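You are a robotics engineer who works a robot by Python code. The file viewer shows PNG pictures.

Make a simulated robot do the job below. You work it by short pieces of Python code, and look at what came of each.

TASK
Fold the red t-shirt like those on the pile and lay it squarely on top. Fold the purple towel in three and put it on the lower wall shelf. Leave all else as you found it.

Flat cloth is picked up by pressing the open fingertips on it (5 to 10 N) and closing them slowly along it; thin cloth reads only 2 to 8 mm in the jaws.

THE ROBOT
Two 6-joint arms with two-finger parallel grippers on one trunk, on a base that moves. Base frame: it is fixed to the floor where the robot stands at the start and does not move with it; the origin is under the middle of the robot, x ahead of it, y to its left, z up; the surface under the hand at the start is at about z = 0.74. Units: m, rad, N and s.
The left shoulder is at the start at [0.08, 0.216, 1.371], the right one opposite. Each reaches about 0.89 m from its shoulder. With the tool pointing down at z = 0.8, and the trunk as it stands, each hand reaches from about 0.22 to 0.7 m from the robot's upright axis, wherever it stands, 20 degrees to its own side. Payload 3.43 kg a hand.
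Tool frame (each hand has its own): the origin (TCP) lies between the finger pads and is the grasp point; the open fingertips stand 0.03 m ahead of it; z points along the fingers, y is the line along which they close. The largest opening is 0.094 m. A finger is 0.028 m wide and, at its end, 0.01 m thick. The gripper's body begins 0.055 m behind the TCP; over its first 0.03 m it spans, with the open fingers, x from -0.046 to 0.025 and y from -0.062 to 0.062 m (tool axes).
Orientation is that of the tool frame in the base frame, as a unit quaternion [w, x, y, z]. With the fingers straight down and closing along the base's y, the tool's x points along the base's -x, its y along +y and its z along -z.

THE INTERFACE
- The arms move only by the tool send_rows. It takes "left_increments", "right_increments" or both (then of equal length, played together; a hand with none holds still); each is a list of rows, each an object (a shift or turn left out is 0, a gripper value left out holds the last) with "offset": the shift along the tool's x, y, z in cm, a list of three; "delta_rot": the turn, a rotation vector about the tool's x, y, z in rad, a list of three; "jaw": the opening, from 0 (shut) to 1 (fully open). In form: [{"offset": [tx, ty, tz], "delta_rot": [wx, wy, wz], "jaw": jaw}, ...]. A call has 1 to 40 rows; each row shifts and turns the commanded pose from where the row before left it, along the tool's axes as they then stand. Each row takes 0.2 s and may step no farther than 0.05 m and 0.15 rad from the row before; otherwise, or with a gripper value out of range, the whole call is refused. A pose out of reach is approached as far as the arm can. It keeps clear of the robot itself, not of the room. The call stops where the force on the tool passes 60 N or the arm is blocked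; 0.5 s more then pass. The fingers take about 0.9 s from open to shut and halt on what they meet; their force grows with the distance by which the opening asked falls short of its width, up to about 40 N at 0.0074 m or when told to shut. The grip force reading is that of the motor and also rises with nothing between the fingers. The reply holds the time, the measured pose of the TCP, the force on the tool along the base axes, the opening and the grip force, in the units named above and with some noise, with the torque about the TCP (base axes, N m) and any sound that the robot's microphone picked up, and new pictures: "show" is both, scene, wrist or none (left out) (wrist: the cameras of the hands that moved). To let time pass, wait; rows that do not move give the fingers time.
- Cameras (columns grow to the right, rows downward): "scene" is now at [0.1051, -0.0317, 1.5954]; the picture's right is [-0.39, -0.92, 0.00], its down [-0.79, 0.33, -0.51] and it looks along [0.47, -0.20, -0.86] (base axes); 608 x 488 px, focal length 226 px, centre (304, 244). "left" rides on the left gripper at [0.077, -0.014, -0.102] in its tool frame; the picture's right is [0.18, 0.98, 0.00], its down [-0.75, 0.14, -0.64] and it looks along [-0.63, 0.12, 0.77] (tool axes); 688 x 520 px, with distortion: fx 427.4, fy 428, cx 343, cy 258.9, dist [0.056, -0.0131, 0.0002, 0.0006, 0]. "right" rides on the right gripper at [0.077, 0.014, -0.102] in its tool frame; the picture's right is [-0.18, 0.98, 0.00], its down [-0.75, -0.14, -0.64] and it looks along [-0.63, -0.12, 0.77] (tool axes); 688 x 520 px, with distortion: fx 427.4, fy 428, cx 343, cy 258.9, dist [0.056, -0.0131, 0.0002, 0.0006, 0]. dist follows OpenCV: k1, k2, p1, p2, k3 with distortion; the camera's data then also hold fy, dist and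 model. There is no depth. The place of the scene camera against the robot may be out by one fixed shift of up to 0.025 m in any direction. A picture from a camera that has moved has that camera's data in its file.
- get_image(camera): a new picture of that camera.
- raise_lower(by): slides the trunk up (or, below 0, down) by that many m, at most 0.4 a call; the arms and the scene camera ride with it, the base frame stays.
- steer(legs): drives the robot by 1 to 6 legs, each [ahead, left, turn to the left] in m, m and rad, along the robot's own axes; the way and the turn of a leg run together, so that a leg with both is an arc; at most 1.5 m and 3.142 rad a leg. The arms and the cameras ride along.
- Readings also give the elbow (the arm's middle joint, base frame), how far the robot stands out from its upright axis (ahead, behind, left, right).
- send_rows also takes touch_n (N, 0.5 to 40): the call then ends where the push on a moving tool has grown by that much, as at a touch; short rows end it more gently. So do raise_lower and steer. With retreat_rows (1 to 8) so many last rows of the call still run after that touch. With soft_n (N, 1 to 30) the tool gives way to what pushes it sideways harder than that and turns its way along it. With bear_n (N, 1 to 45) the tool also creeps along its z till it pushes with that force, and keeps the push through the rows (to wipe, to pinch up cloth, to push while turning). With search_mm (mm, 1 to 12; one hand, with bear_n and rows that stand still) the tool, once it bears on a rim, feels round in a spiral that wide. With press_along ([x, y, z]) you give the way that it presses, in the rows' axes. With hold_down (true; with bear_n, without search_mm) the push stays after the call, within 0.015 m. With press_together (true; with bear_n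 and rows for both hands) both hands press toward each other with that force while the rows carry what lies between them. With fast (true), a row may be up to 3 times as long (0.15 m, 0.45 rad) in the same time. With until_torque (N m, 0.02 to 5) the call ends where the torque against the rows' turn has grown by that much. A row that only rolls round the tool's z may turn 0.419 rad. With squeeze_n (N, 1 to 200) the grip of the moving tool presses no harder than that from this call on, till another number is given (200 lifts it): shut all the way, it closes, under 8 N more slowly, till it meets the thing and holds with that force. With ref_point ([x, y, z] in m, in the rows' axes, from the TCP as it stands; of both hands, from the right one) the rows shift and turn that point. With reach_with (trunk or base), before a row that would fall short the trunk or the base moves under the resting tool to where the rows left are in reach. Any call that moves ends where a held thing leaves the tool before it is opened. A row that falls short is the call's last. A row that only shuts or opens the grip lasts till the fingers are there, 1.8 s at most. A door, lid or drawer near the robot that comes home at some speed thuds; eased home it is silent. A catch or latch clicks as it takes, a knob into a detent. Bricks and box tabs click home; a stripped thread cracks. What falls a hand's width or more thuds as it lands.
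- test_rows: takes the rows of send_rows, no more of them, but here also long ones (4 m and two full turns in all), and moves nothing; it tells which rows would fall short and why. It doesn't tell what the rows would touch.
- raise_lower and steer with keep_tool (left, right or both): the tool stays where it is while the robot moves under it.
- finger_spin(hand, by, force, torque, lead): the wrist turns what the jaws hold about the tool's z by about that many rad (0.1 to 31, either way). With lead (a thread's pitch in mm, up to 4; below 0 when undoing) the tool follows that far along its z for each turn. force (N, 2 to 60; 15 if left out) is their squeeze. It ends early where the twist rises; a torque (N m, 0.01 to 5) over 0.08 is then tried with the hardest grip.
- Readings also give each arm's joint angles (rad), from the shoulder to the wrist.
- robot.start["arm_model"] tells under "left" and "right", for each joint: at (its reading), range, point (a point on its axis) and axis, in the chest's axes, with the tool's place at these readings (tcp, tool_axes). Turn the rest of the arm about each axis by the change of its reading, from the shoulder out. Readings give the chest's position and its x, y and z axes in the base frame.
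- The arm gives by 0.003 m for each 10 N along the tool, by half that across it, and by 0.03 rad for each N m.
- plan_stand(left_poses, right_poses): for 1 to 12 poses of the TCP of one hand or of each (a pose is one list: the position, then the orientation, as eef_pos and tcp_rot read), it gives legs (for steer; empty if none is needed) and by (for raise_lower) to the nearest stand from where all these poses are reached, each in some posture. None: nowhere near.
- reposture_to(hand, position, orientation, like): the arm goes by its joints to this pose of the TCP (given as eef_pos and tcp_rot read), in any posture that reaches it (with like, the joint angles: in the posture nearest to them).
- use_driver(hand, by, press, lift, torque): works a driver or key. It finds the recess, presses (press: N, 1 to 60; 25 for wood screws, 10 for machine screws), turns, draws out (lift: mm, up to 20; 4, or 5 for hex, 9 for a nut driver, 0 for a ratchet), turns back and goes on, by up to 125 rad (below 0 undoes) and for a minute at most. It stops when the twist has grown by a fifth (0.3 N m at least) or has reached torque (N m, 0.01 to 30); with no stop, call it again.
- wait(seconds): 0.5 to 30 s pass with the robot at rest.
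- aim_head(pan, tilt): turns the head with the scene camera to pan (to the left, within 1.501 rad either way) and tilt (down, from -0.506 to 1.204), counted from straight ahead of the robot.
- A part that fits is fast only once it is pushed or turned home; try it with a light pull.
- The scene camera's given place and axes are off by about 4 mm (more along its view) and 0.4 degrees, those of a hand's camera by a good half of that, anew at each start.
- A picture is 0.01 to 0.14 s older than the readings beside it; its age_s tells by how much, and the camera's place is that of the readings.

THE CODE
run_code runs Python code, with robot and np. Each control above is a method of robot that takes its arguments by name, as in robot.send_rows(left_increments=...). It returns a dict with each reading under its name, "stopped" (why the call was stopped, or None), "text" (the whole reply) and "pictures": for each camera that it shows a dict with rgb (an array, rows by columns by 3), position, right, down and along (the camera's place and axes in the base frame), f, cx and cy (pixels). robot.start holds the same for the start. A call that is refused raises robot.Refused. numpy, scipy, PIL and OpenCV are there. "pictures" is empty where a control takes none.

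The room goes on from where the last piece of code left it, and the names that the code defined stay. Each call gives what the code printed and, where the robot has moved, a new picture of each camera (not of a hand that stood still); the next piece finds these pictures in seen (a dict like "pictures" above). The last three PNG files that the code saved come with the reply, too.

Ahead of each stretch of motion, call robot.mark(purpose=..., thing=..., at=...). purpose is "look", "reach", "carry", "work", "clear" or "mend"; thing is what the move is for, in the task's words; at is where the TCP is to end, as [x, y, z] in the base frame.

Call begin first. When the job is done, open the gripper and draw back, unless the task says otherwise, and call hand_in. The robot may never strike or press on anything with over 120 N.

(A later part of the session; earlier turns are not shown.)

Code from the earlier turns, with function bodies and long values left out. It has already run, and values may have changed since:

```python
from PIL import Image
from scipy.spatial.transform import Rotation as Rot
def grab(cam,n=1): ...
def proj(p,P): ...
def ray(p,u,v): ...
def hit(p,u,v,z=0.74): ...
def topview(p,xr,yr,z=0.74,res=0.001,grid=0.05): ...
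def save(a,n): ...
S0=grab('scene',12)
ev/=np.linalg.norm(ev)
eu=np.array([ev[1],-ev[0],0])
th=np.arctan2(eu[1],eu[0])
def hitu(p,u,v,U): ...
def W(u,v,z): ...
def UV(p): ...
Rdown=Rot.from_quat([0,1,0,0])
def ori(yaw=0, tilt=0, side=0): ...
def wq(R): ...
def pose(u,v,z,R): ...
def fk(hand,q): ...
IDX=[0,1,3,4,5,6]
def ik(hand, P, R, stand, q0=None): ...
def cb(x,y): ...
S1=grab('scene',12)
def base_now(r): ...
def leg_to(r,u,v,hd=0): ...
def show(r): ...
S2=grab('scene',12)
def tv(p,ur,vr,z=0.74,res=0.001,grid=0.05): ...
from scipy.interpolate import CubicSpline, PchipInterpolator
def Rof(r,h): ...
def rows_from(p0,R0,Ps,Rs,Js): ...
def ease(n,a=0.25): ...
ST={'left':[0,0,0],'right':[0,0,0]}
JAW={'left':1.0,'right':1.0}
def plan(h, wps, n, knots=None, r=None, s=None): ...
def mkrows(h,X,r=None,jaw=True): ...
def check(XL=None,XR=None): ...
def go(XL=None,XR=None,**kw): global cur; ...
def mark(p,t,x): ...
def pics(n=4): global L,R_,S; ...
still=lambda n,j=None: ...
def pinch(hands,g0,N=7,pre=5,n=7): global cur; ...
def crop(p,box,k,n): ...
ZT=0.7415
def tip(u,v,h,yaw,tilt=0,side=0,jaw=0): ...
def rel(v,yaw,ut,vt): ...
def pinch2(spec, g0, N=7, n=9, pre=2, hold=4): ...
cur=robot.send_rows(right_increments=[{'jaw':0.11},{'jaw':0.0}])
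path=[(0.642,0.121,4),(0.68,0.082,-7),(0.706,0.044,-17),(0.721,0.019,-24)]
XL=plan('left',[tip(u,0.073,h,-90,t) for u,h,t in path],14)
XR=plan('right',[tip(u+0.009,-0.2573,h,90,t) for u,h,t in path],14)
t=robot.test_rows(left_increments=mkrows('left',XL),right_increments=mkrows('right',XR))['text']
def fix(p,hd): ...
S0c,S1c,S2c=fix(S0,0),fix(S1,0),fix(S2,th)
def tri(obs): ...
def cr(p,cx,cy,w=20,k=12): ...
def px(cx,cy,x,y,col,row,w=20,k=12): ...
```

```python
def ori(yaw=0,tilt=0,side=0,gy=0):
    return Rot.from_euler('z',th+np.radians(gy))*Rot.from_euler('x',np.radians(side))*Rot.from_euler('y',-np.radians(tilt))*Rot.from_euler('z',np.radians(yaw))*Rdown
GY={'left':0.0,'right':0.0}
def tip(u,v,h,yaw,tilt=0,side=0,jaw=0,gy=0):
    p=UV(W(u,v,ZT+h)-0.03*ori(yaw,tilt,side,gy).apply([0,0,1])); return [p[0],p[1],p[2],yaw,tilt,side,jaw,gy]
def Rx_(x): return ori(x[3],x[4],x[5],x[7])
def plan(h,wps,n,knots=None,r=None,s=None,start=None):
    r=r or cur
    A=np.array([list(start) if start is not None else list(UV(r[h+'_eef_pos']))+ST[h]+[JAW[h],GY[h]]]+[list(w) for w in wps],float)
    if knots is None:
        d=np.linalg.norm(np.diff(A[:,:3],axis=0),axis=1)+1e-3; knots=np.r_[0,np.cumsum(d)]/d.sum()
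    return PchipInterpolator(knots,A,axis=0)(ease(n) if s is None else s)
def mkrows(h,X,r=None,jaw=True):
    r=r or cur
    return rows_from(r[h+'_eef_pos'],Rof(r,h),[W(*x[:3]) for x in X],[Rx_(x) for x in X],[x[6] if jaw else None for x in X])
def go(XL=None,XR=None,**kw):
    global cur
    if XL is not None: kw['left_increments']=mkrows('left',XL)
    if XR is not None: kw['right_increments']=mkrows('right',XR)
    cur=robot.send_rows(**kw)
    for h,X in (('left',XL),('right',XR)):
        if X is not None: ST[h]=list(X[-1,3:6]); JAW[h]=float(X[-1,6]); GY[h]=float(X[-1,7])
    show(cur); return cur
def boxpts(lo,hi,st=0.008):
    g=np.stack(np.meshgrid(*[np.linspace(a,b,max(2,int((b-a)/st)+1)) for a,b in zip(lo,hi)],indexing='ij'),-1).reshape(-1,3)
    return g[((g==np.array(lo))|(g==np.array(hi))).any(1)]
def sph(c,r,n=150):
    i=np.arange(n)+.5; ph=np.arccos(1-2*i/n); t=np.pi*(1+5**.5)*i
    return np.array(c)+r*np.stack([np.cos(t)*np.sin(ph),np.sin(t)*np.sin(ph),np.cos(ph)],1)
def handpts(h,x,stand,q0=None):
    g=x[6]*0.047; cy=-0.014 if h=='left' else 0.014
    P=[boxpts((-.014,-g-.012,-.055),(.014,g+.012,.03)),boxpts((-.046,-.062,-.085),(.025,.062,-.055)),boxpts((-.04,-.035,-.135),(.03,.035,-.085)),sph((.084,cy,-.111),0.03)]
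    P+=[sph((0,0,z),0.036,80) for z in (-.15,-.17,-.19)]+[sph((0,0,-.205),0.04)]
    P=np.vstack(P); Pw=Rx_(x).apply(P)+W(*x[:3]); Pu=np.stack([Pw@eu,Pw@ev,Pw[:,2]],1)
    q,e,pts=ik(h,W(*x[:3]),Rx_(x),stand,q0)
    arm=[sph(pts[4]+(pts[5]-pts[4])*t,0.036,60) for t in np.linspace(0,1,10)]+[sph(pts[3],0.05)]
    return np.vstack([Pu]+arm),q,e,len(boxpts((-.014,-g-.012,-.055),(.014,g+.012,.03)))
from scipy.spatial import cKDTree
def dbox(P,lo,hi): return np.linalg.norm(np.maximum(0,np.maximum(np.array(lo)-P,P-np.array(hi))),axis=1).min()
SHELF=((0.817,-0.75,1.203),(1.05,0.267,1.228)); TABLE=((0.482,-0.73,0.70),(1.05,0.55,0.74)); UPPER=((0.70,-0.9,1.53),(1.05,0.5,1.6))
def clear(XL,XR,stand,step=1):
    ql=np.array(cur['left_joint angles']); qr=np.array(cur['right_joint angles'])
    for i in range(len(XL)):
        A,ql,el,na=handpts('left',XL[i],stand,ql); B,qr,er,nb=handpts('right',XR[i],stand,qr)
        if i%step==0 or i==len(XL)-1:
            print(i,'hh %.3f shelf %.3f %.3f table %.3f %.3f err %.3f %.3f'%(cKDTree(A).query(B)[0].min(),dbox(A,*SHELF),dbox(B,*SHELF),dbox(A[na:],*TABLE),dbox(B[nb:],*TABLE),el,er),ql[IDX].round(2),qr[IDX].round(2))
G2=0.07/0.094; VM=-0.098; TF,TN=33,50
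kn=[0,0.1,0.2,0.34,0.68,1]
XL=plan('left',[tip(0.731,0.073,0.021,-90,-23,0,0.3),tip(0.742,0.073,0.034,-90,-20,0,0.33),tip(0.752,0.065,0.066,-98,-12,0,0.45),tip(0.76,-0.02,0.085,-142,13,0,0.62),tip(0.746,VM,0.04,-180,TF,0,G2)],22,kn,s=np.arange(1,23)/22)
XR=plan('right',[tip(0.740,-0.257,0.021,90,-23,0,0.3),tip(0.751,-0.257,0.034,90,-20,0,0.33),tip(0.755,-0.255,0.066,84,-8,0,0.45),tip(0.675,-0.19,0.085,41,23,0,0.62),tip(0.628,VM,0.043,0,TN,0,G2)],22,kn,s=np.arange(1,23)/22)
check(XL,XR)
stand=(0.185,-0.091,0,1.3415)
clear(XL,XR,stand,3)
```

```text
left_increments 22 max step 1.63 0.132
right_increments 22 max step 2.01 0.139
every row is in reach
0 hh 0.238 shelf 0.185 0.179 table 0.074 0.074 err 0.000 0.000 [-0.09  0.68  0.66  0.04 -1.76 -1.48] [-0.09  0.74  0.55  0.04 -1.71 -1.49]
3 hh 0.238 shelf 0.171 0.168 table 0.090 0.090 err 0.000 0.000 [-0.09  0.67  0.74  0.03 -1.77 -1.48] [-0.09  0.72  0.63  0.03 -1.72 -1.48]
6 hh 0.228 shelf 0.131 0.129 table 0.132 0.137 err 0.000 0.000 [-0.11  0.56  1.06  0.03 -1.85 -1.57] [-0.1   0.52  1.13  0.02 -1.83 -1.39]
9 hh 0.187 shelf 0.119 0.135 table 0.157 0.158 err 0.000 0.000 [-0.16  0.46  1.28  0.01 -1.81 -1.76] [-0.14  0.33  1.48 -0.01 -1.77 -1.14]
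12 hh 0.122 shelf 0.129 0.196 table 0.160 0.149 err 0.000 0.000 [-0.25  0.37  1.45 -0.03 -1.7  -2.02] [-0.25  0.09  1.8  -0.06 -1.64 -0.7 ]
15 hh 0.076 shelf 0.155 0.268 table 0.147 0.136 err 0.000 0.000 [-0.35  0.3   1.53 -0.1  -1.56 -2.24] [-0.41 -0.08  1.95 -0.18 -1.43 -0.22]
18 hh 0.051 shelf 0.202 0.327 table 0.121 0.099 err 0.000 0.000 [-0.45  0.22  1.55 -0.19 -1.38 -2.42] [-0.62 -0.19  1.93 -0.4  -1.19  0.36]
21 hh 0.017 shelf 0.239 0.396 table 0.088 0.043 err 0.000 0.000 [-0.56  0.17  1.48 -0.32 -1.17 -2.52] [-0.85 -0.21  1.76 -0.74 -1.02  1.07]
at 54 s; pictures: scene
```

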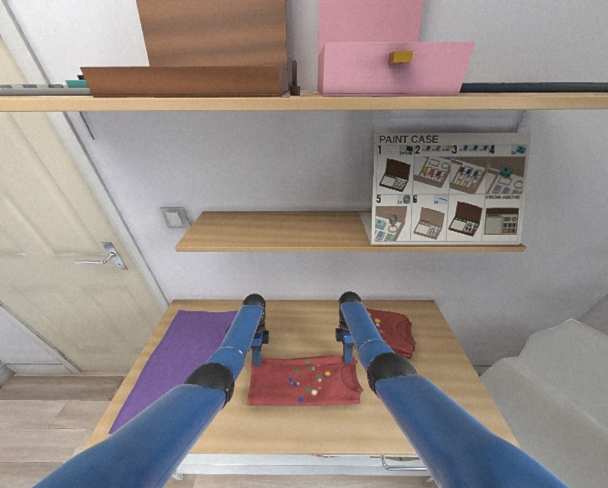

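```python
PA=-13.0
Fc=np.array([0.881,-0.351]); e_=np.array([np.cos(np.radians(PA)),np.sin(np.radians(PA))]); d_=np.array([e_[1],-e_[0]]); HP=0.785-ZT
TF,TN=30,47
OFAR,ONEAR=0.069,-0.051
def pair(c,h,gy,side=0,jaw=0,tf=None,tn=None):
    e=np.array([np.cos(np.radians(gy)),np.sin(np.radians(gy))])
    a=np.array(c)+e*OFAR; b=np.array(c)+e*ONEAR
    return tip(a[0],a[1],h+0.007,-180,tf or TF,side,jaw,gy),tip(b[0],b[1],h+0.010,0,tn or TN,side,jaw,gy)
def test_at(XL,XR,stand):
    # same poses against the chest, tried from the present stand
    c,hd=base_now(cur); Rm=Rot.from_euler('z',hd-(th+np.radians(stand[2]))); c2=W(stand[0],stand[1],stand[3]); kw={}
    for h,X in (('left',XL),('right',XR)):
        kw[h+'_increments']=rows_from(cur[h+'_eef_pos'],Rof(cur,h),[Rm.apply(W(*x[:3])-c2)+c for x in X],[Rm*Rx_(x) for x in X],[x[6] for x in X])
    print(robot.test_rows(**kw)['text'])
PK=[pair((0.678,VM),0.03,0,0,G2),pair((0.678,VM),0.005,0,0,G2),pair((0.678,VM),0.1,0),pair((0.678,VM),0.21,0)]
clear([a for a,b in PK],[b for a,b in PK],stand); test_at([a for a,b in PK],[b for a,b in PK],stand)
stand2=(0.19,-0.30,PA,1.3415)
lay=[(0.21,0.18,0),(0.15,0.155,-5),(0.10,0.115,-10),(0.055,0.062,-16),(0.022,0.022,-22)]
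LY=[pair(Fc+d_*s,HP+h,PA,sd) for s,h,sd in lay]
clear([a for a,b in LY],[b for a,b in LY],stand2); test_at([a for a,b in LY],[b for a,b in LY],stand2)
```

```text
0 hh 0.019 shelf 0.239 0.393 table 0.089 0.048 err 0.000 0.000 [-0.55  0.2   1.45 -0.28 -1.21 -2.55] [-0.83 -0.2   1.77 -0.67 -1.05  1.02]
1 hh 0.026 shelf 0.263 0.413 table 0.064 0.024 err 0.000 0.000 [-0.55  0.2   1.37 -0.29 -1.13 -2.53] [-0.83 -0.19  1.68 -0.7  -0.99  1.07]
2 hh 0.006 shelf 0.172 0.341 table 0.159 0.117 err 0.000 0.000 [-0.55  0.21  1.65 -0.27 -1.41 -2.61] [-0.83 -0.2   1.99 -0.61 -1.23  0.87]
3 hh 0.001 shelf 0.075 0.267 table 0.234 0.227 err 0.000 0.000 [-0.55  0.31  1.87 -0.27 -1.72 -2.7 ] [-0.83 -0.11  2.27 -0.57 -1.54  0.66]
right hand would fall short: row 4 (row 4: the arm would meet the other arm; short by 0.101 m and 0.0 rad; another posture of the arm reaches the last pose; with reach_with the robot looks for a place from which the rows are in reach)
0 hh 0.015 shelf 0.003 0.136 table 0.283 0.240 err 0.000 0.000 [-0.52  0.98  0.72 -0.27 -1.25 -2.59] [-0.28  0.21  1.93 -0.21 -1.35  0.24]
1 hh 0.004 shelf 0.015 0.152 table 0.252 0.213 err 0.000 0.000 [-0.41  0.81  0.97 -0.14 -1.27 -2.7 ] [-0.45  0.25  1.79 -0.4  -1.31  0.37]
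2 hh 0.002 shelf 0.056 0.177 table 0.206 0.172 err 0.000 0.000 [-0.3   0.71  1.03 -0.01 -1.19 -2.79] [-0.58  0.3   1.58 -0.55 -1.25  0.51]
3 hh 0.001 shelf 0.113 0.208 table 0.146 0.117 err 0.000 0.000 [-0.19  0.65  0.96  0.16 -1.04 -2.91] [-0.68  0.39  1.26 -0.72 -1.17  0.68]
4 hh 0.002 shelf 0.159 0.238 table 0.098 0.074 err 0.009 0.000 [-0.11  0.63  0.85  0.3  -0.92 -3.  ] [-0.75  0.53  0.89 -0.87 -1.11  0.87]
left hand would fall short: row 5 (row 5: joint 6 at its end (1 is at the shoulder); short by 0.016 m and 0.035 rad; another posture of the arm reaches the last pose; with reach_with the robot looks for a place from which the rows are in reach)
right hand would fall short: row 2, 3, 4, 5 (row 2: the arm would meet the other arm; short by 0.037 m and 0.052 rad; the last pose is in reach with the trunk moved by 0.05 m; with reach_with the robot looks for a place from which the rows are in reach)
at 54 s; pictures: scene
```

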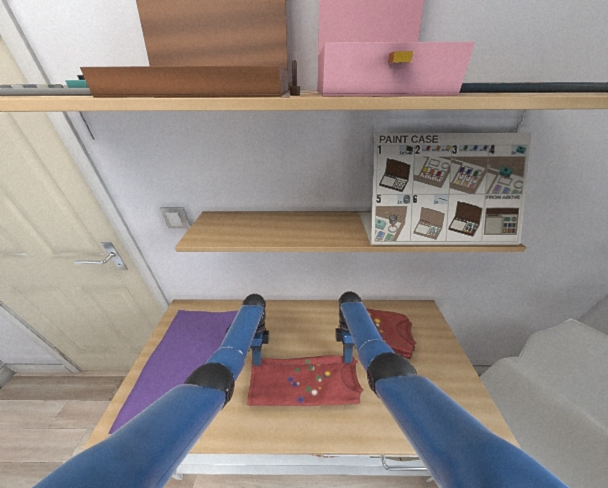

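```python
import itertools
def pair(c,h,gy,sf=0,sn=0,jaw=0,tf=None,tn=None):
    e=np.array([np.cos(np.radians(gy)),np.sin(np.radians(gy))])
    a=np.array(c)+e*OFAR; b=np.array(c)+e*ONEAR
    return tip(a[0],a[1],h+0.007,-180,tf or TF,sf,jaw,gy),tip(b[0],b[1],h+0.010,0,tn or TN,sn,jaw,gy)
ql0=np.array([-0.5,0.4,0,1.3,-0.2,-1.3,-2.5]); qr0=np.array([-0.3,0.2,0,1.6,-0.3,-1.2,0.4])
def score(a,b,stand):
    A,ql,el,na=handpts('left',a,stand,ql0); B,qr,er,nb=handpts('right',b,stand,qr0)
    return cKDTree(A).query(B)[0].min(),min(dbox(A,*SHELF),dbox(B,*SHELF)),el+er,ql,qr
res=[]
for hd,vb,sf,tf in itertools.product((-13,-25,-38),(-0.36,-0.30,-0.24),(-15,-28),(30,36)):
    st=(0.19,vb,hd,1.3415); o=[]
    for s,h,k in [(0.21,0.18,0),(0.10,0.115,0),(0.022,0.022,1)]:
        o.append(score(*pair(Fc+d_*s,HP+h,PA,sf,-8*k,0,tf,48),st))
    res.append((hd,vb,sf,tf,round(min(x[0] for x in o),3),round(min(x[1] for x in o),3),round(max(x[2] for x in o),3),round(min(min(x[3][3],x[4][3]) for x in o),2),round(min(x[3][6] for x in o),2)))
for x in res: print(x)
```

```text
(-13, -0.36, -15, 30, np.float64(0.001), np.float64(0.0), np.float64(0.013), np.float64(0.91), np.float64(-3.0))
(-13, -0.36, -15, 36, np.float64(0.001), np.float64(0.022), np.float64(0.011), np.float64(0.91), np.float64(-3.0))
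(-13, -0.36, -28, 30, np.float64(0.003), np.float64(0.013), np.float64(0.028), np.float64(0.91), np.float64(-3.0))
(-13, -0.36, -28, 36, np.float64(0.002), np.float64(0.031), np.float64(0.024), np.float64(0.91), np.float64(-3.0))
(-13, -0.3, -15, 30, np.float64(0.005), np.float64(0.0), np.float64(0.0), np.float64(0.83), np.float64(-3.0))
(-13, -0.3, -15, 36, np.float64(0.002), np.float64(0.022), np.float64(0.0), np.float64(0.92), np.float64(-2.97))
(-13, -0.3, -28, 30, np.float64(0.013), np.float64(0.013), np.float64(0.016), np.float64(0.86), np.float64(-3.0))
(-13, -0.3, -28, 36, np.float64(0.004), np.float64(0.031), np.float64(0.012), np.float64(0.93), np.float64(-3.0))
(-13, -0.24, -15, 30, np.float64(0.027), np.float64(0.0), np.float64(0.0), np.float64(0.46), np.float64(-2.9))
(-13, -0.24, -15, 36, np.float64(0.008), np.float64(0.022), np.float64(0.0), np.float64(0.67), np.float64(-2.85))
(-13, -0.24, -28, 30, np.float64(0.037), np.float64(0.013), np.float64(0.009), np.float64(0.64), np.float64(-3.0))
(-13, -0.24, -28, 36, np.float64(0.022), np.float64(0.031), np.float64(0.003), np.float64(0.72), np.float64(-3.0))
(-25, -0.36, -15, 30, np.float64(0.002), np.float64(0.0), np.float64(0.017), np.float64(0.49), np.float64(-3.0))
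(-25, -0.36, -15, 36, np.float64(0.001), np.float64(0.022), np.float64(0.014), np.float64(0.49), np.float64(-3.0))
(-25, -0.36, -28, 30, np.float64(0.002), np.float64(0.013), np.float64(0.029), np.float64(0.49), np.float64(-3.0))
(-25, -0.36, -28, 36, np.float64(0.001), np.float64(0.031), np.float64(0.026), np.float64(0.49), np.float64(-3.0))
(-25, -0.3, -15, 30, np.float64(0.002), np.float64(0.0), np.float64(0.001), np.float64(0.81), np.float64(-3.0))
(-25, -0.3, -15, 36, np.float64(0.001), np.float64(0.022), np.float64(0.0), np.float64(0.81), np.float64(-2.98))
(-25, -0.3, -28, 30, np.float64(0.002), np.float64(0.013), np.float64(0.014), np.float64(0.81), np.float64(-3.0))
(-25, -0.3, -28, 36, np.float64(0.003), np.float64(0.031), np.float64(0.011), np.float64(0.81), np.float64(-3.0))
(-25, -0.24, -15, 30, np.float64(0.006), np.float64(0.0), np.float64(0.0), np.float64(0.97), np.float64(-2.9))
(-25, -0.24, -15, 36, np.float64(0.002), np.float64(0.022), np.float64(0.0), np.float64(0.97), np.float64(-2.86))
(-25, -0.24, -28, 30, np.float64(0.026), np.float64(0.013), np.float64(0.002), np.float64(0.97), np.float64(-3.0))
(-25, -0.24, -28, 36, np.float64(0.018), np.float64(0.031), np.float64(0.0), np.float64(0.97), np.float64(-2.99))
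(-38, -0.36, -15, 30, np.float64(0.002), np.float64(0.0), np.float64(0.049), np.float64(0.22), np.float64(-3.0))
(-38, -0.36, -15, 36, np.float64(0.001), np.float64(0.022), np.float64(0.046), np.float64(0.22), np.float64(-3.0))
(-38, -0.36, -28, 30, np.float64(0.003), np.float64(0.013), np.float64(0.059), np.float64(0.22), np.float64(-3.0))
(-38, -0.36, -28, 36, np.float64(0.002), np.float64(0.031), np.float64(0.057), np.float64(0.22), np.float64(-3.0))
(-38, -0.3, -15, 30, np.float64(0.002), np.float64(0.0), np.float64(0.013), np.float64(0.22), np.float64(-3.0))
(-38, -0.3, -15, 36, np.float64(0.002), np.float64(0.022), np.float64(0.01), np.float64(0.22), np.float64(-3.0))
(-38, -0.3, -28, 30, np.float64(0.001), np.float64(0.013), np.float64(0.024), np.float64(0.22), np.float64(-3.0))
(-38, -0.3, -28, 36, np.float64(0.0), np.float64(0.031), np.float64(0.022), np.float64(0.22), np.float64(-3.0))
(-38, -0.24, -15, 30, np.float64(0.002), np.float64(0.0), np.float64(0.0), np.float64(0.57), np.float64(-2.93))
(-38, -0.24, -15, 36, np.float64(0.001), np.float64(0.022), np.float64(0.0), np.float64(0.57), np.float64(-2.9))
(-38, -0.24, -28, 30, np.float64(0.012), np.float64(0.013), np.float64(0.004), np.float64(0.57), np.float64(-3.0))
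(-38, -0.24, -28, 36, np.float64(0.01), np.float64(0.031), np.float64(0.001), np.float64(0.57), np.float64(-3.0))
at 54 s; pictures: none, as the robot has not moved
```

```python
OFAR,ONEAR=0.074,-0.056
def pairR(c,h,gy,sf=0,sn=0,jaw=0,tf=30,tn=48):
    e=np.array([np.cos(np.radians(gy)),np.sin(np.radians(gy))])
    a=np.array(c)+e*OFAR; b=np.array(c)+e*ONEAR
    return tip(b[0],b[1],h+0.010,0,tn,sn,jaw,gy),tip(a[0],a[1],h+0.007,180,tf,sf,jaw,gy)
ql0=np.array([-0.5,0.2,0,1.5,-0.3,-1.2,0.6]); qr0=np.array([-0.3,0.5,0,1.2,-0.2,-1.3,-2.5])
for hd,vb,sf,sn in itertools.product((0,12,24),(-0.45,-0.52,-0.58),(0,),(-15,-28)):
    st=(0.19,vb,hd,1.3415); o=[]
    for s,h,k,tf in [(0.21,0.18,0,38),(0.10,0.115,0.4,34),(0.022,0.022,1,32)]:
        o.append(score(*pairR(Fc+d_*s,HP+h,PA,sf-10*k,sn,0,tf,48),st))
    print(hd,vb,sf,sn,'hh',[round(float(x[0]),3) for x in o],'sh %.3f err %.3f q4 %.2f %.2f q7 %.2f'%(min(x[1] for x in o),max(x[2] for x in o),min(x[3][3] for x in o),min(x[4][3] for x in o),min(x[4][6] for x in o)))
print()
for h,dv,sn,sf in [(0.005,0,0,0),(0.07,0,-12,3),(0.13,0,-22,5),(0.2,0,-28,5),(0.2,0.04,-28,5)]:
    x=score(*pairR((0.678,VM+dv),h,0,sf,sn,0,32,48),stand); print(h,np.round(x[:3],3),x[3][IDX].round(2),x[4][IDX].round(2))
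```

```text
0 -0.45 0 -15 hh [0.001, 0.025, 0.046] sh 0.030 err 0.042 q4 1.53 0.22 q7 -2.72
0 -0.45 0 -28 hh [0.004, 0.026, 0.042] sh 0.030 err 0.042 q4 1.47 0.22 q7 -2.72
0 -0.52 0 -15 hh [0.004, 0.033, 0.046] sh 0.030 err 0.070 q4 1.54 0.22 q7 -2.59
0 -0.52 0 -28 hh [0.01, 0.035, 0.042] sh 0.030 err 0.070 q4 1.46 0.22 q7 -2.59
0 -0.58 0 -15 hh [0.006, 0.039, 0.046] sh 0.030 err 0.096 q4 1.51 0.22 q7 -2.49
0 -0.58 0 -28 hh [0.014, 0.037, 0.042] sh 0.030 err 0.096 q4 1.41 0.22 q7 -2.49
12 -0.45 0 -15 hh [0.003, 0.014, 0.046] sh 0.030 err 0.008 q4 1.35 0.22 q7 -2.76
12 -0.45 0 -28 hh [0.003, 0.017, 0.042] sh 0.030 err 0.008 q4 1.29 0.22 q7 -2.76
12 -0.52 0 -15 hh [0.003, 0.02, 0.046] sh 0.030 err 0.036 q4 1.37 0.22 q7 -2.63
12 -0.52 0 -28 hh [0.006, 0.026, 0.042] sh 0.030 err 0.036 q4 1.28 0.22 q7 -2.63
12 -0.58 0 -15 hh [0.003, 0.028, 0.046] sh 0.030 err 0.062 q4 1.34 0.22 q7 -2.53
12 -0.58 0 -28 hh [0.01, 0.033, 0.042] sh 0.030 err 0.062 q4 1.23 0.22 q7 -2.53
24 -0.45 0 -15 hh [0.001, 0.007, 0.039] sh 0.030 err 0.000 q4 1.13 0.82 q7 -2.81
24 -0.45 0 -28 hh [0.002, 0.011, 0.038] sh 0.030 err 0.000 q4 1.05 0.82 q7 -2.81
24 -0.52 0 -15 hh [0.001, 0.012, 0.046] sh 0.030 err 0.002 q4 1.15 0.22 q7 -2.68
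24 -0.52 0 -28 hh [0.003, 0.019, 0.042] sh 0.030 err 0.002 q4 1.04 0.22 q7 -2.68
24 -0.58 0 -15 hh [0.003, 0.017, 0.046] sh 0.030 err 0.028 q4 1.12 0.22 q7 -2.57
24 -0.58 0 -28 hh [0.007, 0.027, 0.042] sh 0.030 err 0.028 q4 0.99 0.22 q7 -2.57

0.005 [0.024 0.264 0.   ] [-0.88 -0.17  1.65 -0.74 -1.02  1.14] [-0.52  0.18  1.39 -0.3  -1.09 -2.54]
0.07 [0.025 0.202 0.   ] [-0.81 -0.26  1.92 -0.55 -0.99  1.04] [-0.5   0.16  1.61 -0.23 -1.26 -2.61]
0.13 [0.021 0.146 0.   ] [-0.73 -0.3   2.12 -0.38 -1.    0.97] [-0.49  0.18  1.77 -0.18 -1.42 -2.65]
0.2 [0.017 0.085 0.   ] [-0.68 -0.28  2.31 -0.25 -1.12  0.9 ] [-0.49  0.25  1.91 -0.18 -1.63 -2.69]
0.2 [0.021 0.085 0.   ] [-0.54 -0.35  2.36 -0.13 -1.08  0.76] [-0.57  0.3   1.84 -0.22 -1.62 -2.62]
at 54 s; pictures: none, as the robot has not moved
```

```python
ql0=np.array([-0.5,0.4,0,1.3,-0.2,-1.3,-2.5]); qr0=np.array([-0.3,0.2,0,1.6,-0.3,-1.2,0.4])
for hd,vb in [(-13,-0.24),(-13,-0.21),(-20,-0.21),(-20,-0.17),(-27,-0.17),(-27,-0.13)]:
    st=(0.19,vb,hd,1.3415); o=[]
    for s,h,sf,sn,tf,tn in [(0.21,0.18,-28,5,36,55),(0.10,0.115,-27,0,33,53),(0.055,0.062,-26,-6,32,51),(0.022,0.022,-25,-12,31,49)]:
        o.append(score(*pair(Fc+d_*s,HP+h,PA,sf,sn,0,tf,tn),st))
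    print(hd,vb,'hh',[round(float(x[0]),3) for x in o],'sh %.3f err %.3f q4 %.2f %.2f q7 %.2f'%(min(x[1] for x in o),max(x[2] for x in o),min(x[3][3] for x in o),min(x[4][3] for x in o),min(x[3][6] for x in o)))
print()
for h,dv,sf,sn,tf,tn in [(0.005,0,0,0,31,48),(0.07,-0.01,-10,3,32,50),(0.13,-0.03,-20,5,34,53),(0.21,-0.07,-28,5,36,55),(0.21,-0.0,-28,5,36,55)]:
    x=score(*pair((0.678,VM+dv),h,0,sf,sn,0,tf,tn),stand); print(h,np.round(x[:3],3),x[3][IDX].round(2),x[4][IDX].round(2))
```

```text
-13 -0.24 hh [0.042, 0.044, 0.046, 0.033] sh 0.029 err 0.005 q4 0.58 1.21 q7 -3.00
-13 -0.21 hh [0.042, 0.046, 0.047, 0.047] sh 0.029 err 0.006 q4 0.38 1.26 q7 -3.00
-20 -0.21 hh [0.042, 0.043, 0.047, 0.035] sh 0.029 err 0.000 q4 0.72 1.12 q7 -2.97
-20 -0.17 hh [0.042, 0.046, 0.047, 0.048] sh 0.029 err 0.000 q4 0.47 1.18 q7 -2.94
-27 -0.17 hh [0.042, 0.044, 0.047, 0.038] sh 0.029 err 0.000 q4 0.80 1.03 q7 -2.89
-27 -0.13 hh [0.042, 0.046, 0.047, 0.048] sh 0.029 err 0.000 q4 0.51 1.08 q7 -2.84

0.005 [0.03  0.263 0.   ] [-0.55  0.21  1.35 -0.3  -1.11 -2.52] [-0.85 -0.2   1.68 -0.73 -0.99  1.11]
0.07 [0.033 0.206 0.   ] [-0.5   0.16  1.6  -0.13 -1.2  -2.58] [-0.82 -0.27  1.92 -0.67 -1.06  1.  ]
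0.13 [0.029 0.161 0.   ] [-0.48  0.15  1.77 -0.01 -1.24 -2.55] [-0.78 -0.32  2.12 -0.63 -1.1   0.9 ]
0.21 [0.035 0.103 0.   ] [-0.53  0.21  1.9   0.03 -1.34 -2.45] [-0.66 -0.36  2.39 -0.52 -1.2   0.68]
0.21 [0.027 0.103 0.   ] [-0.37  0.14  2.    0.15 -1.37 -2.59] [-0.87 -0.22  2.27 -0.66 -1.34  0.83]
at 54 s; pictures: none, as the robot has not moved
```

```python
stand2=(0.19,-0.17,-25,1.3415)
LAY=[(0.21,0.18,-28,5,36,55),(0.15,0.155,-28,3,35,54),(0.10,0.115,-27,0,33,53),(0.055,0.062,-26,-6,32,51),(0.022,0.022,-25,-12,31,49)]
PK=[pair((0.678,VM),0.03,0,0,0,G2,31,48)]+[pair((0.678,VM+dv),h,0,sf,sn,0,tf,tn) for h,dv,sf,sn,tf,tn in [(0.005,0,0,0,31,48),(0.07,-0.01,-10,3,32,50),(0.13,-0.03,-20,5,34,53),(0.21,-0.07,-28,5,36,55)]]
LY=[pair(Fc+d_*s,HP+h,PA,sf,sn,0,tf,tn) for s,h,sf,sn,tf,tn in LAY]
test_at([a for a,b in PK],[b for a,b in PK],stand)
test_at([PK[0][0]]+[a for a,b in LY],[PK[0][1]]+[b for a,b in LY],stand2)
test_at([a for a,b in LY],[b for a,b in LY],stand2)
a,b=pair((0.678,VM),0.035,0,0,0,G2,31,48)
XL=plan('left',[tip(0.731,0.073,0.021,-90,-23,0,0.3),tip(0.742,0.073,0.034,-90,-20,0,0.33),tip(0.752,0.065,0.066,-98,-12,0,0.45),tip(0.762,-0.02,0.085,-142,12,0,0.62),a],22,kn,s=np.arange(1,23)/22)
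XR=plan('right',[tip(0.740,-0.257,0.021,90,-23,0,0.3),tip(0.751,-0.257,0.034,90,-20,0,0.33),tip(0.755,-0.255,0.066,84,-8,0,0.45),tip(0.672,-0.19,0.085,41,22,0,0.62),b],22,kn,s=np.arange(1,23)/22)
check(XL,XR)
```

```text
every row is in reach
right hand would fall short: row 1, 2 (row 1: the arm would meet the robot's body; short by 0.082 m and 0.279 rad; another posture of the arm reaches the last pose; with reach_with the robot looks for a place from which the rows are in reach)
every row is in reach
left_increments 22 max step 1.58 0.13
right_increments 22 max step 2.05 0.137
every row is in reach
at 54 s; pictures: scene
```

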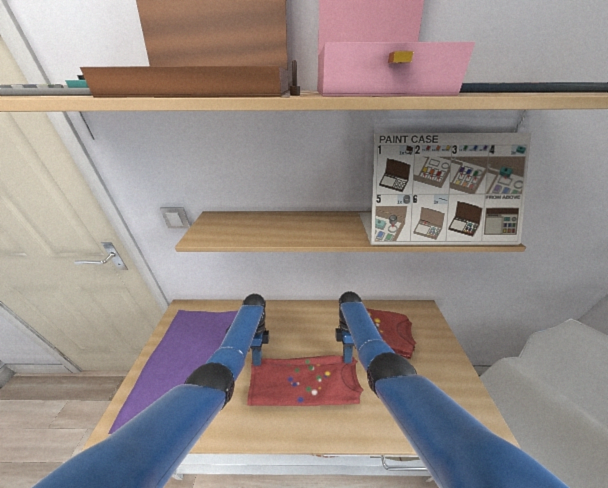

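```python
mark("reach","red t-shirt",XL[-1])
go(XL,XR)
pics(); save(tv(S,(0.48,1.05),(-0.6,0.25),0.75),'a.png')
save(np.hstack([tv(L,(0.5,0.85),(-0.35,0.15),0.75),tv(R_,(0.5,0.85),(-0.35,0.15),0.75)]),'b.png')
```

```text
t 59.1 stopped None
left [ 0.7347 -0.0985  0.8085] F [-1.1, -2.2, 0.8] gap 0.0697 0.1 q [-0.548, 0.197, 0.0, 1.461, -0.293, -1.201, -2.557]
right [ 0.5995 -0.0975  0.8058] F [1.1, 2.6, 0.8] gap 0.0683 0.0 q [-0.853, -0.215, 0.0, 1.785, -0.695, -1.056, 1.038]
chest [ 0.185  -0.0911  1.3415] hd -0.08 [0.58, 0.35, 0.36, 0.38]
["left joints allow a turn about the tool's z of: [0.349, -5.411]", "right joints allow a turn about the tool's z of: [1.92, -2.967]"]
at 59 s; pictures: scene, right, left, a.png, b.png
```

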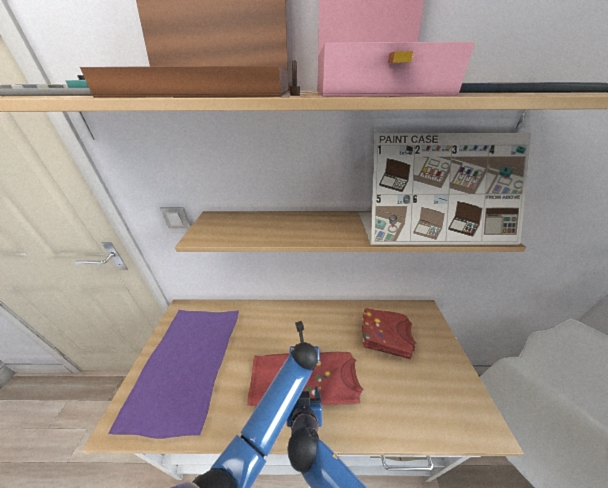

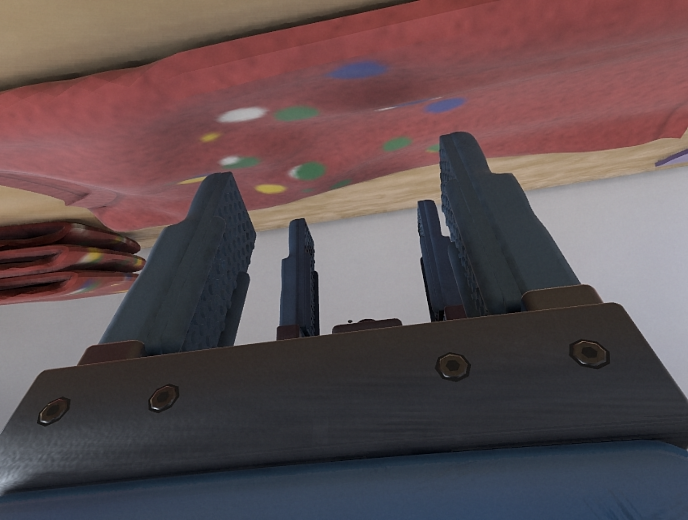

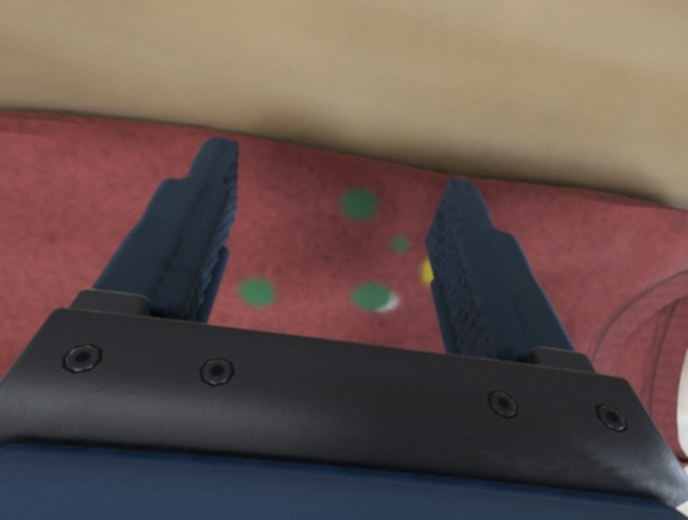

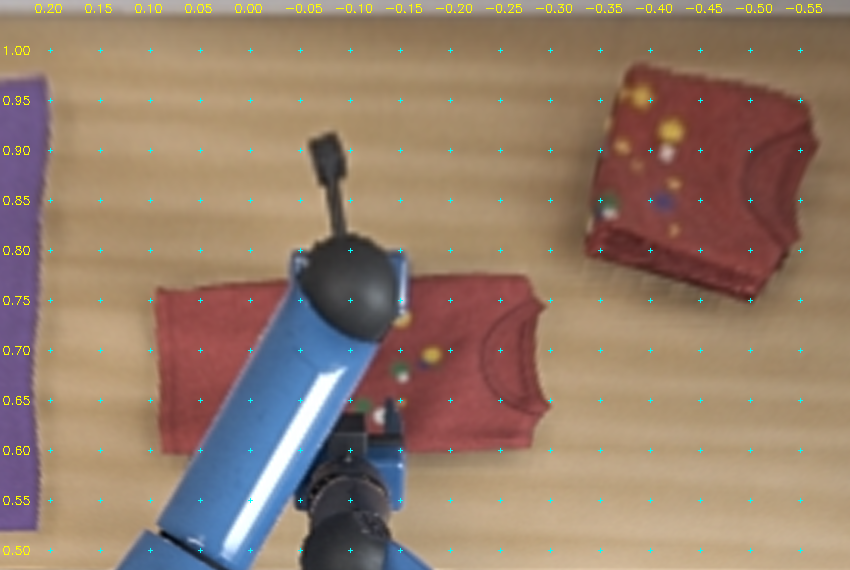

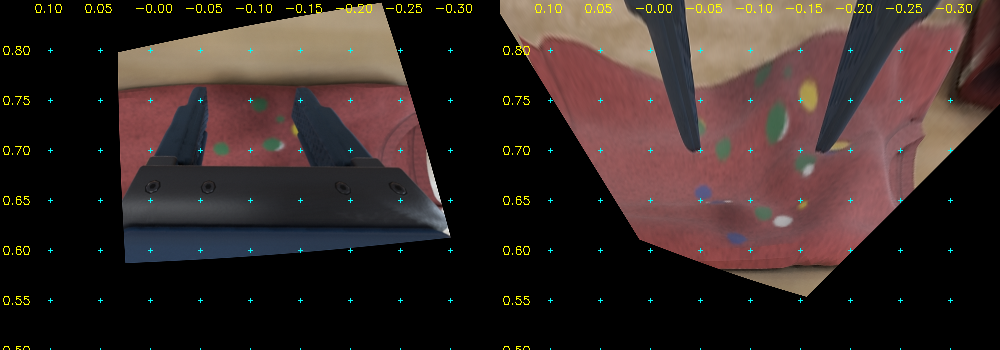

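```python
crop(R_,(0,180,200,330),6,'a.png')
OFAR,ONEAR=0.0765,-0.0585; VM=-0.096; UC=0.6825
a,b=pair((UC,VM),0.009,0,0,0,G2,31,48)
XL=plan('left',[a],4); XR=plan('right',[b],4)
mark("reach","red t-shirt",a)
go(XL,XR)
def press(h,N=7,n=6):
    global cur
    d=Rof(cur,h).inv().apply([0,0,-1])
    cur=robot.send_rows(bear_n=N,press_along=[float(x) for x in d],**{h+'_increments':still(n)}); show(cur)
press('left',8); press('right',8)
```

```text
t 60.3 stopped None
left [ 0.7446 -0.0957  0.7835] F [-2.7, -1.7, 0.5] gap 0.0697 0.1 q [-0.531, 0.222, 0.0, 1.349, -0.293, -1.11, -2.538]
right [ 0.6016 -0.0964  0.7799] F [1.1, 3.2, 2.1] gap 0.0683 0.0 q [-0.857, -0.192, 0.0, 1.684, -0.733, -1.009, 1.103]
chest [ 0.1851 -0.0911  1.3415] hd -0.08 [0.59, 0.35, 0.36, 0.38]
["left joints allow a turn about the tool's z of: [0.349, -5.411]", "right joints allow a turn about the tool's z of: [1.92, -3.142]"]
t 61.6 stopped None
left [ 0.7444 -0.0962  0.7767] F [-2.7, 0.9, 7.0] gap 0.0698 0.2 q [-0.531, 0.225, 0.0, 1.321, -0.3, -1.084, -2.529]
right [ 0.6009 -0.0964  0.7801] F [1.1, 3.2, 2.2] gap 0.0683 0.0 q [-0.855, -0.192, 0.0, 1.684, -0.733, -1.007, 1.101]
chest [ 0.184  -0.091   1.3415] hd -0.07 [0.59, 0.35, 0.36, 0.38]
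["left joints allow a turn about the tool's z of: [0.349, -5.411]"]
t 63.7 stopped None
left [ 0.7444 -0.0962  0.7767] F [-2.6, 0.6, 6.4] gap 0.0698 0.1 q [-0.531, 0.225, 0.0, 1.319, -0.3, -1.084, -2.529]
right [ 0.6015 -0.0959  0.7743] F [0.3, 3.5, 5.7] gap 0.068 0.5 q [-0.853, -0.188, 0.0, 1.662, -0.737, -0.99, 1.115]
chest [ 0.1837 -0.0909  1.3415] hd -0.08 [0.59, 0.35, 0.36, 0.38]
["right joints allow a turn about the tool's z of: [1.745, -3.142]"]
at 64 s; pictures: scene, right, left, a.png
```

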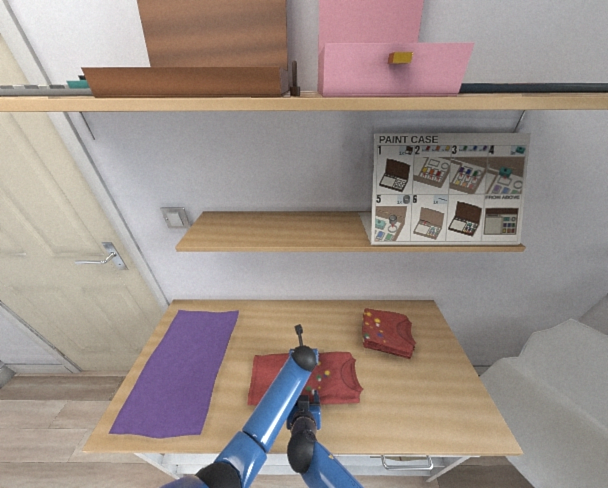

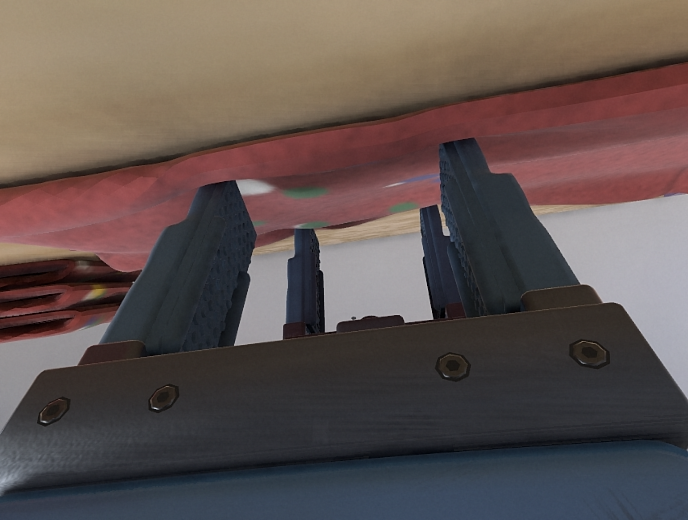

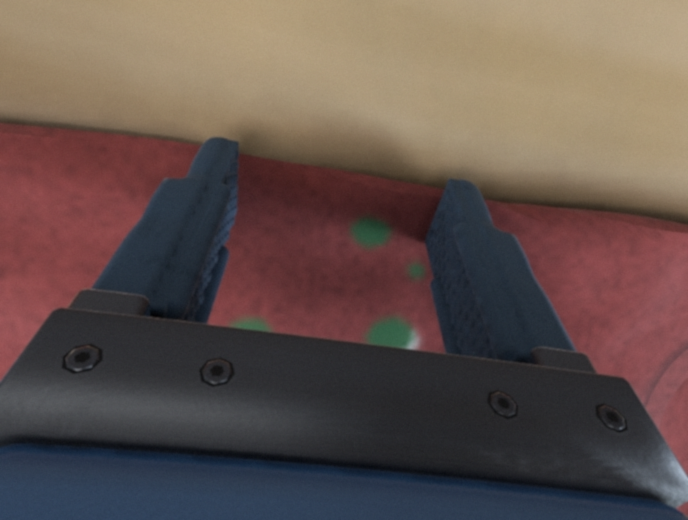

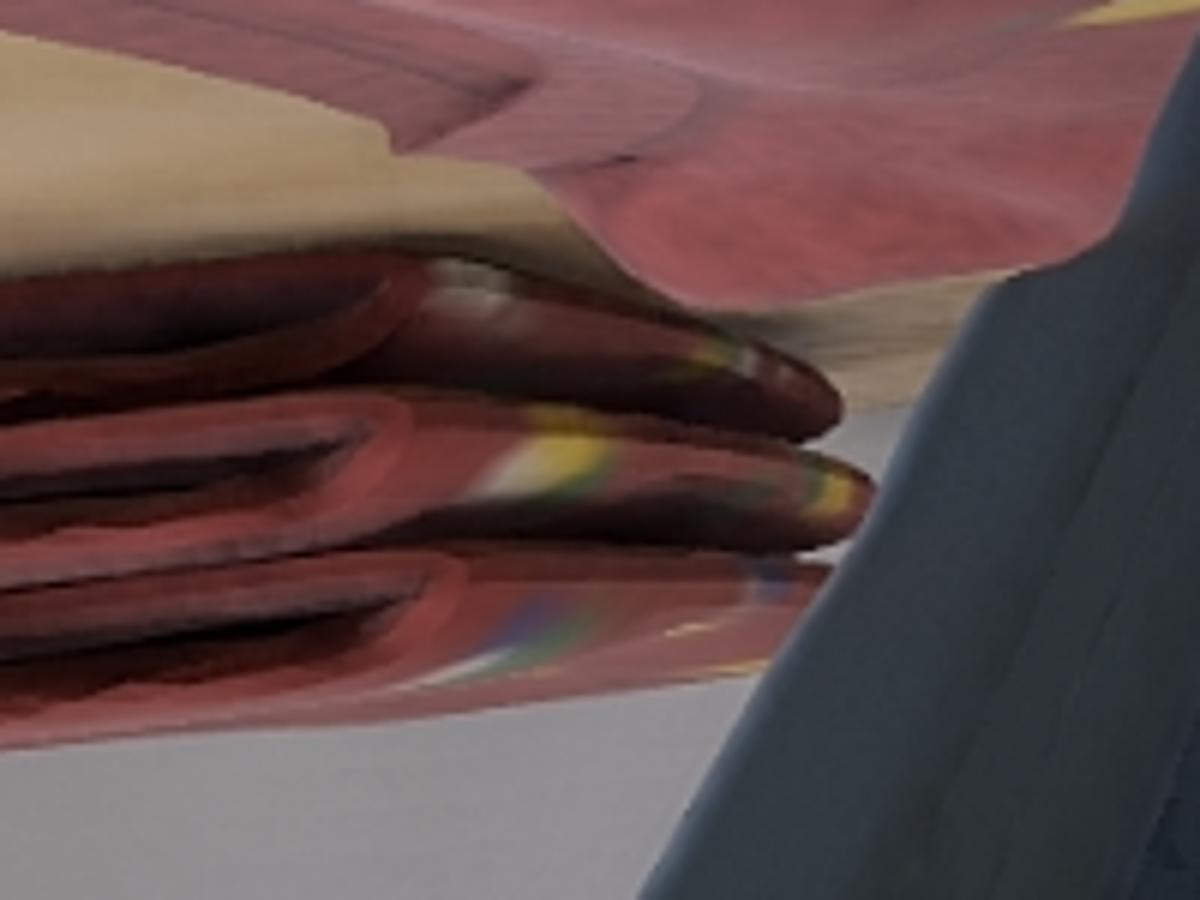

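```python
for x,y in [(400,245),(440,700),(0,745),(780,675)]:
    for U in (0.80,0.82,0.95):
        print((x,y),UV(hitu(R_,x/6-.5,180+y/6-.5,U)).round(3),end=' ')
    print()
def closing(h,g0,dz,n=7,shift=(0,0)):
    Ri=Rof(cur,h).inv(); rows=[{'offset':[float(x) for x in Ri.apply([0,0,-dz*100])]}]
    for j in np.linspace(g0,0.17,n+1)[1:]:
        rows.append({'offset':[float(x) for x in Ri.apply(W(shift[0]/n,shift[1]/n,-0.00003)*100)],'jaw':float(j)})
    return rows+[{'jaw':0.0},{'offset':[0,0,0]}]
mark("work","red t-shirt",UV(cur['left_eef_pos']))
cur=robot.send_rows(left_increments=closing('left',G2,0.0003),right_increments=closing('right',G2,0.0008)); JAW.update(left=0.0,right=0.0); show(cur)
pics(); crop(S,(220,300,430,470),5,'a.png')
```

```text
(400, 245) [ 0.8   -0.343  0.739] (400, 245) [ 0.82  -0.359  0.734] (400, 245) [ 0.95  -0.462  0.703] 
(440, 700) [ 0.8   -0.345  0.801] (440, 700) [ 0.82  -0.361  0.8  ] (440, 700) [ 0.95  -0.464  0.794] 
(0, 745) [ 0.8   -0.408  0.799] (0, 745) [ 0.82  -0.428  0.798] (0, 745) [ 0.95  -0.557  0.791] 
(780, 675) [ 0.8   -0.297  0.804] (780, 675) [ 0.82  -0.31   0.804] (780, 675) [ 0.95  -0.394  0.799] 
t 72.6 stopped None
left [ 0.7442 -0.0967  0.7766] F [-0.7, -2.1, 8.0] gap 0.0081 14.1 q [-0.532, 0.225, 0.0, 1.319, -0.302, -1.079, -2.525]
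right [ 0.6014 -0.0957  0.7742] F [1.0, 4.9, 7.0] gap 0.0088 13.4 q [-0.857, -0.188, 0.0, 1.66, -0.744, -0.988, 1.124]
chest [ 0.1838 -0.0912  1.3415] hd -0.08 [0.59, 0.35, 0.36, 0.38]
["left joints allow a turn about the tool's z of: [0.349, -5.411]", "right joints allow a turn about the tool's z of: [1.745, -3.142]"]
at 73 s; pictures: scene, right, left, a.png
```

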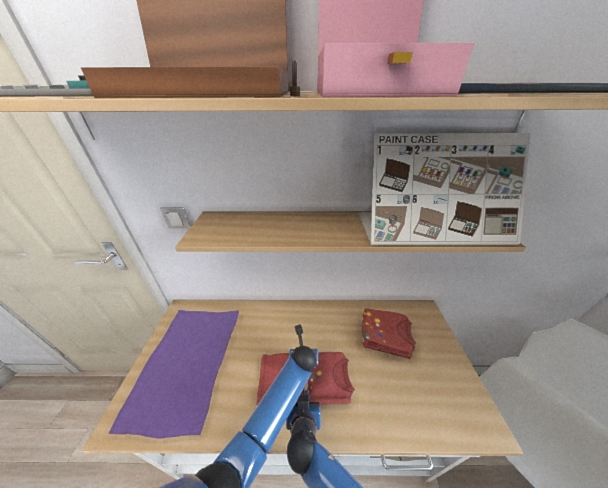

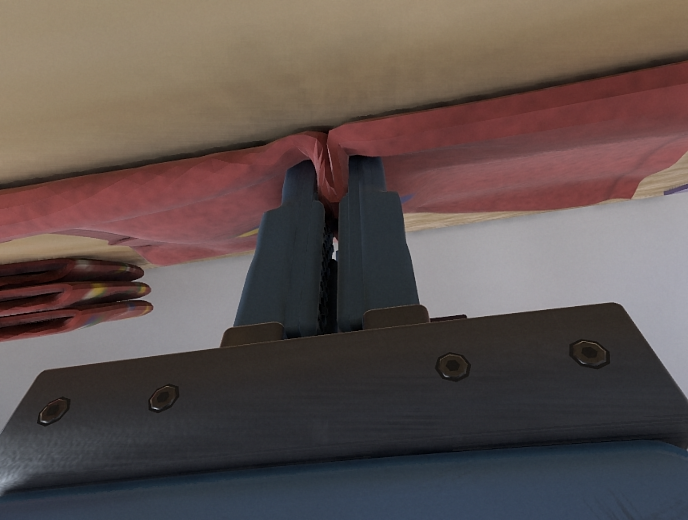

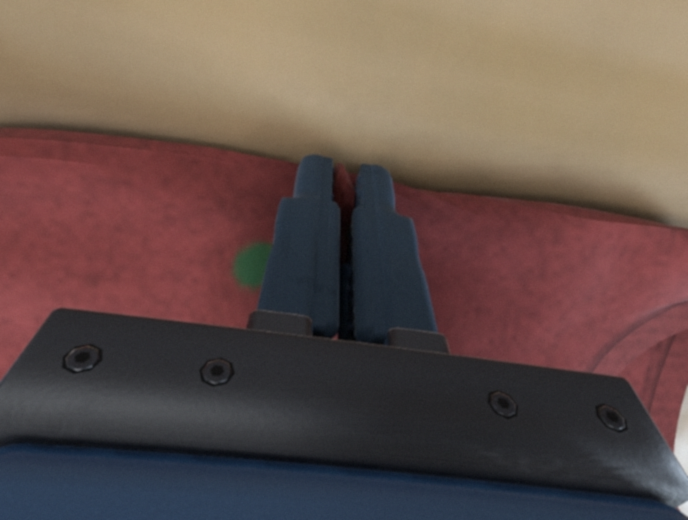

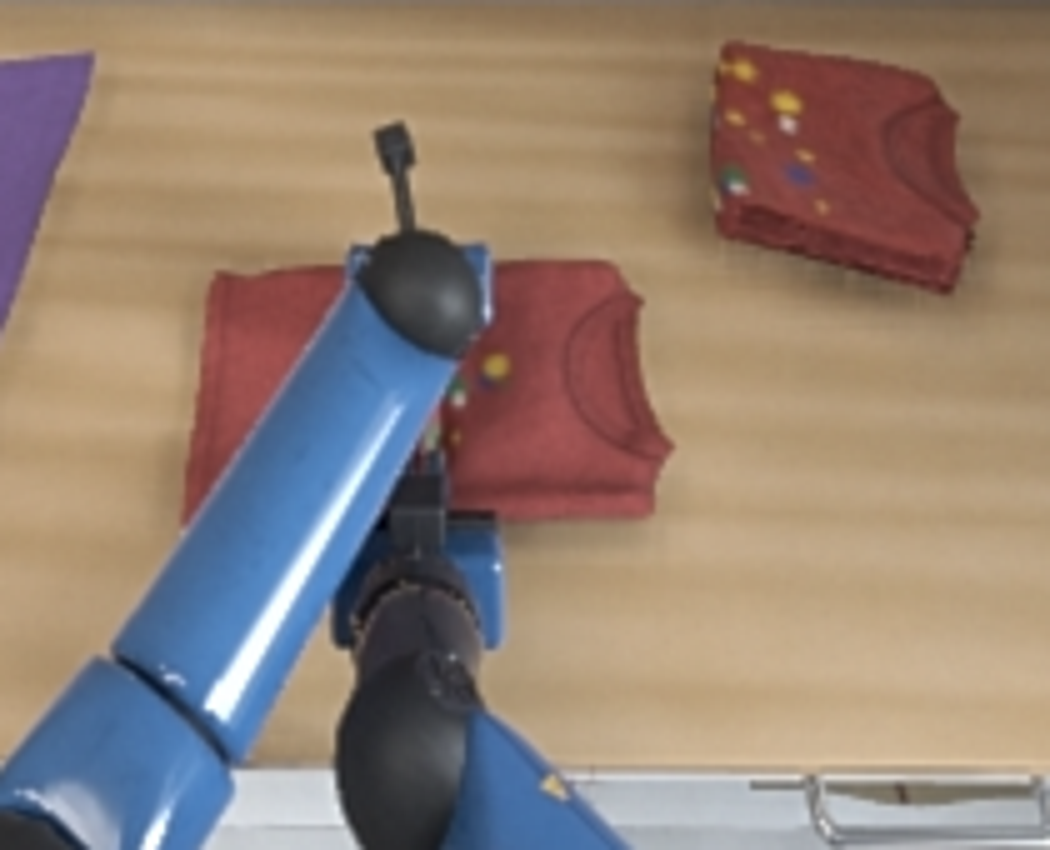

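```python
LF=[pair((UC,VM+dv),h,0,sf,sn,0,tf,tn) for h,dv,sf,sn,tf,tn in [(0.07,-0.015,-10,3,32,50),(0.14,-0.05,-21,5,34,53),(0.235,-0.11,-28,5,36,55)]]
k3=[0,0.27,0.58,1]
XL=plan('left',[a for a,b in LF],14,k3); XR=plan('right',[b for a,b in LF],14,k3)
check(XL,XR); clear(XL,XR,stand,4)
t=robot.test_rows(left_increments=mkrows('left',XL),right_increments=mkrows('right',XR))['text']
if 'every row' in t:
    mark("work","red t-shirt",XL[-1])
    go(XL,XR)
    pics(); crop(S,(220,260,470,470),4,'a.png')
```

```text
left_increments 14 max step 2.28 0.061
right_increments 14 max step 2.32 0.021
every row is in reach
0 hh 0.031 shelf 0.258 0.414 table 0.066 0.026 err 0.000 0.000 [-0.53  0.22  1.35 -0.28 -1.1  -2.54] [-0.85 -0.2   1.69 -0.73 -0.99  1.1 ]
4 hh 0.031 shelf 0.193 0.358 table 0.125 0.093 err 0.000 0.000 [-0.49  0.18  1.62 -0.1  -1.2  -2.58] [-0.8  -0.28  1.97 -0.65 -1.06  0.96]
8 hh 0.033 shelf 0.133 0.306 table 0.186 0.162 err 0.000 0.000 [-0.52  0.21  1.78 -0.   -1.27 -2.49] [-0.67 -0.37  2.25 -0.54 -1.11  0.77]
12 hh 0.038 shelf 0.084 0.270 table 0.234 0.225 err 0.000 0.000 [-0.59  0.3   1.85 -0.01 -1.37 -2.4 ] [-0.51 -0.39  2.47 -0.39 -1.2   0.52]
13 hh 0.038 shelf 0.080 0.267 table 0.235 0.231 err 0.000 0.000 [-0.6   0.31  1.85 -0.02 -1.38 -2.39] [-0.49 -0.39  2.49 -0.37 -1.21  0.5 ]
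t 75.8 stopped None
left [ 0.7428 -0.1934  1.0017] F [-2.6, -0.6, -0.3] gap 0.0077 13.0 q [-0.588, 0.307, 0.0, 1.84, -0.009, -1.382, -2.391]
right [ 0.6011 -0.2073  1.0014] F [0.1, 3.8, -1.0] gap 0.0083 12.6 q [-0.485, -0.384, 0.0, 2.484, -0.363, -1.213, 0.49]
chest [ 0.1851 -0.0912  1.3415] hd -0.08 [0.59, 0.35, 0.36, 0.38]
["left joints allow a turn about the tool's z of: [0.524, -5.411]", "right joints allow a turn about the tool's z of: [2.443, -3.491]"]
at 77 s; pictures: scene, right, left, a.png
```

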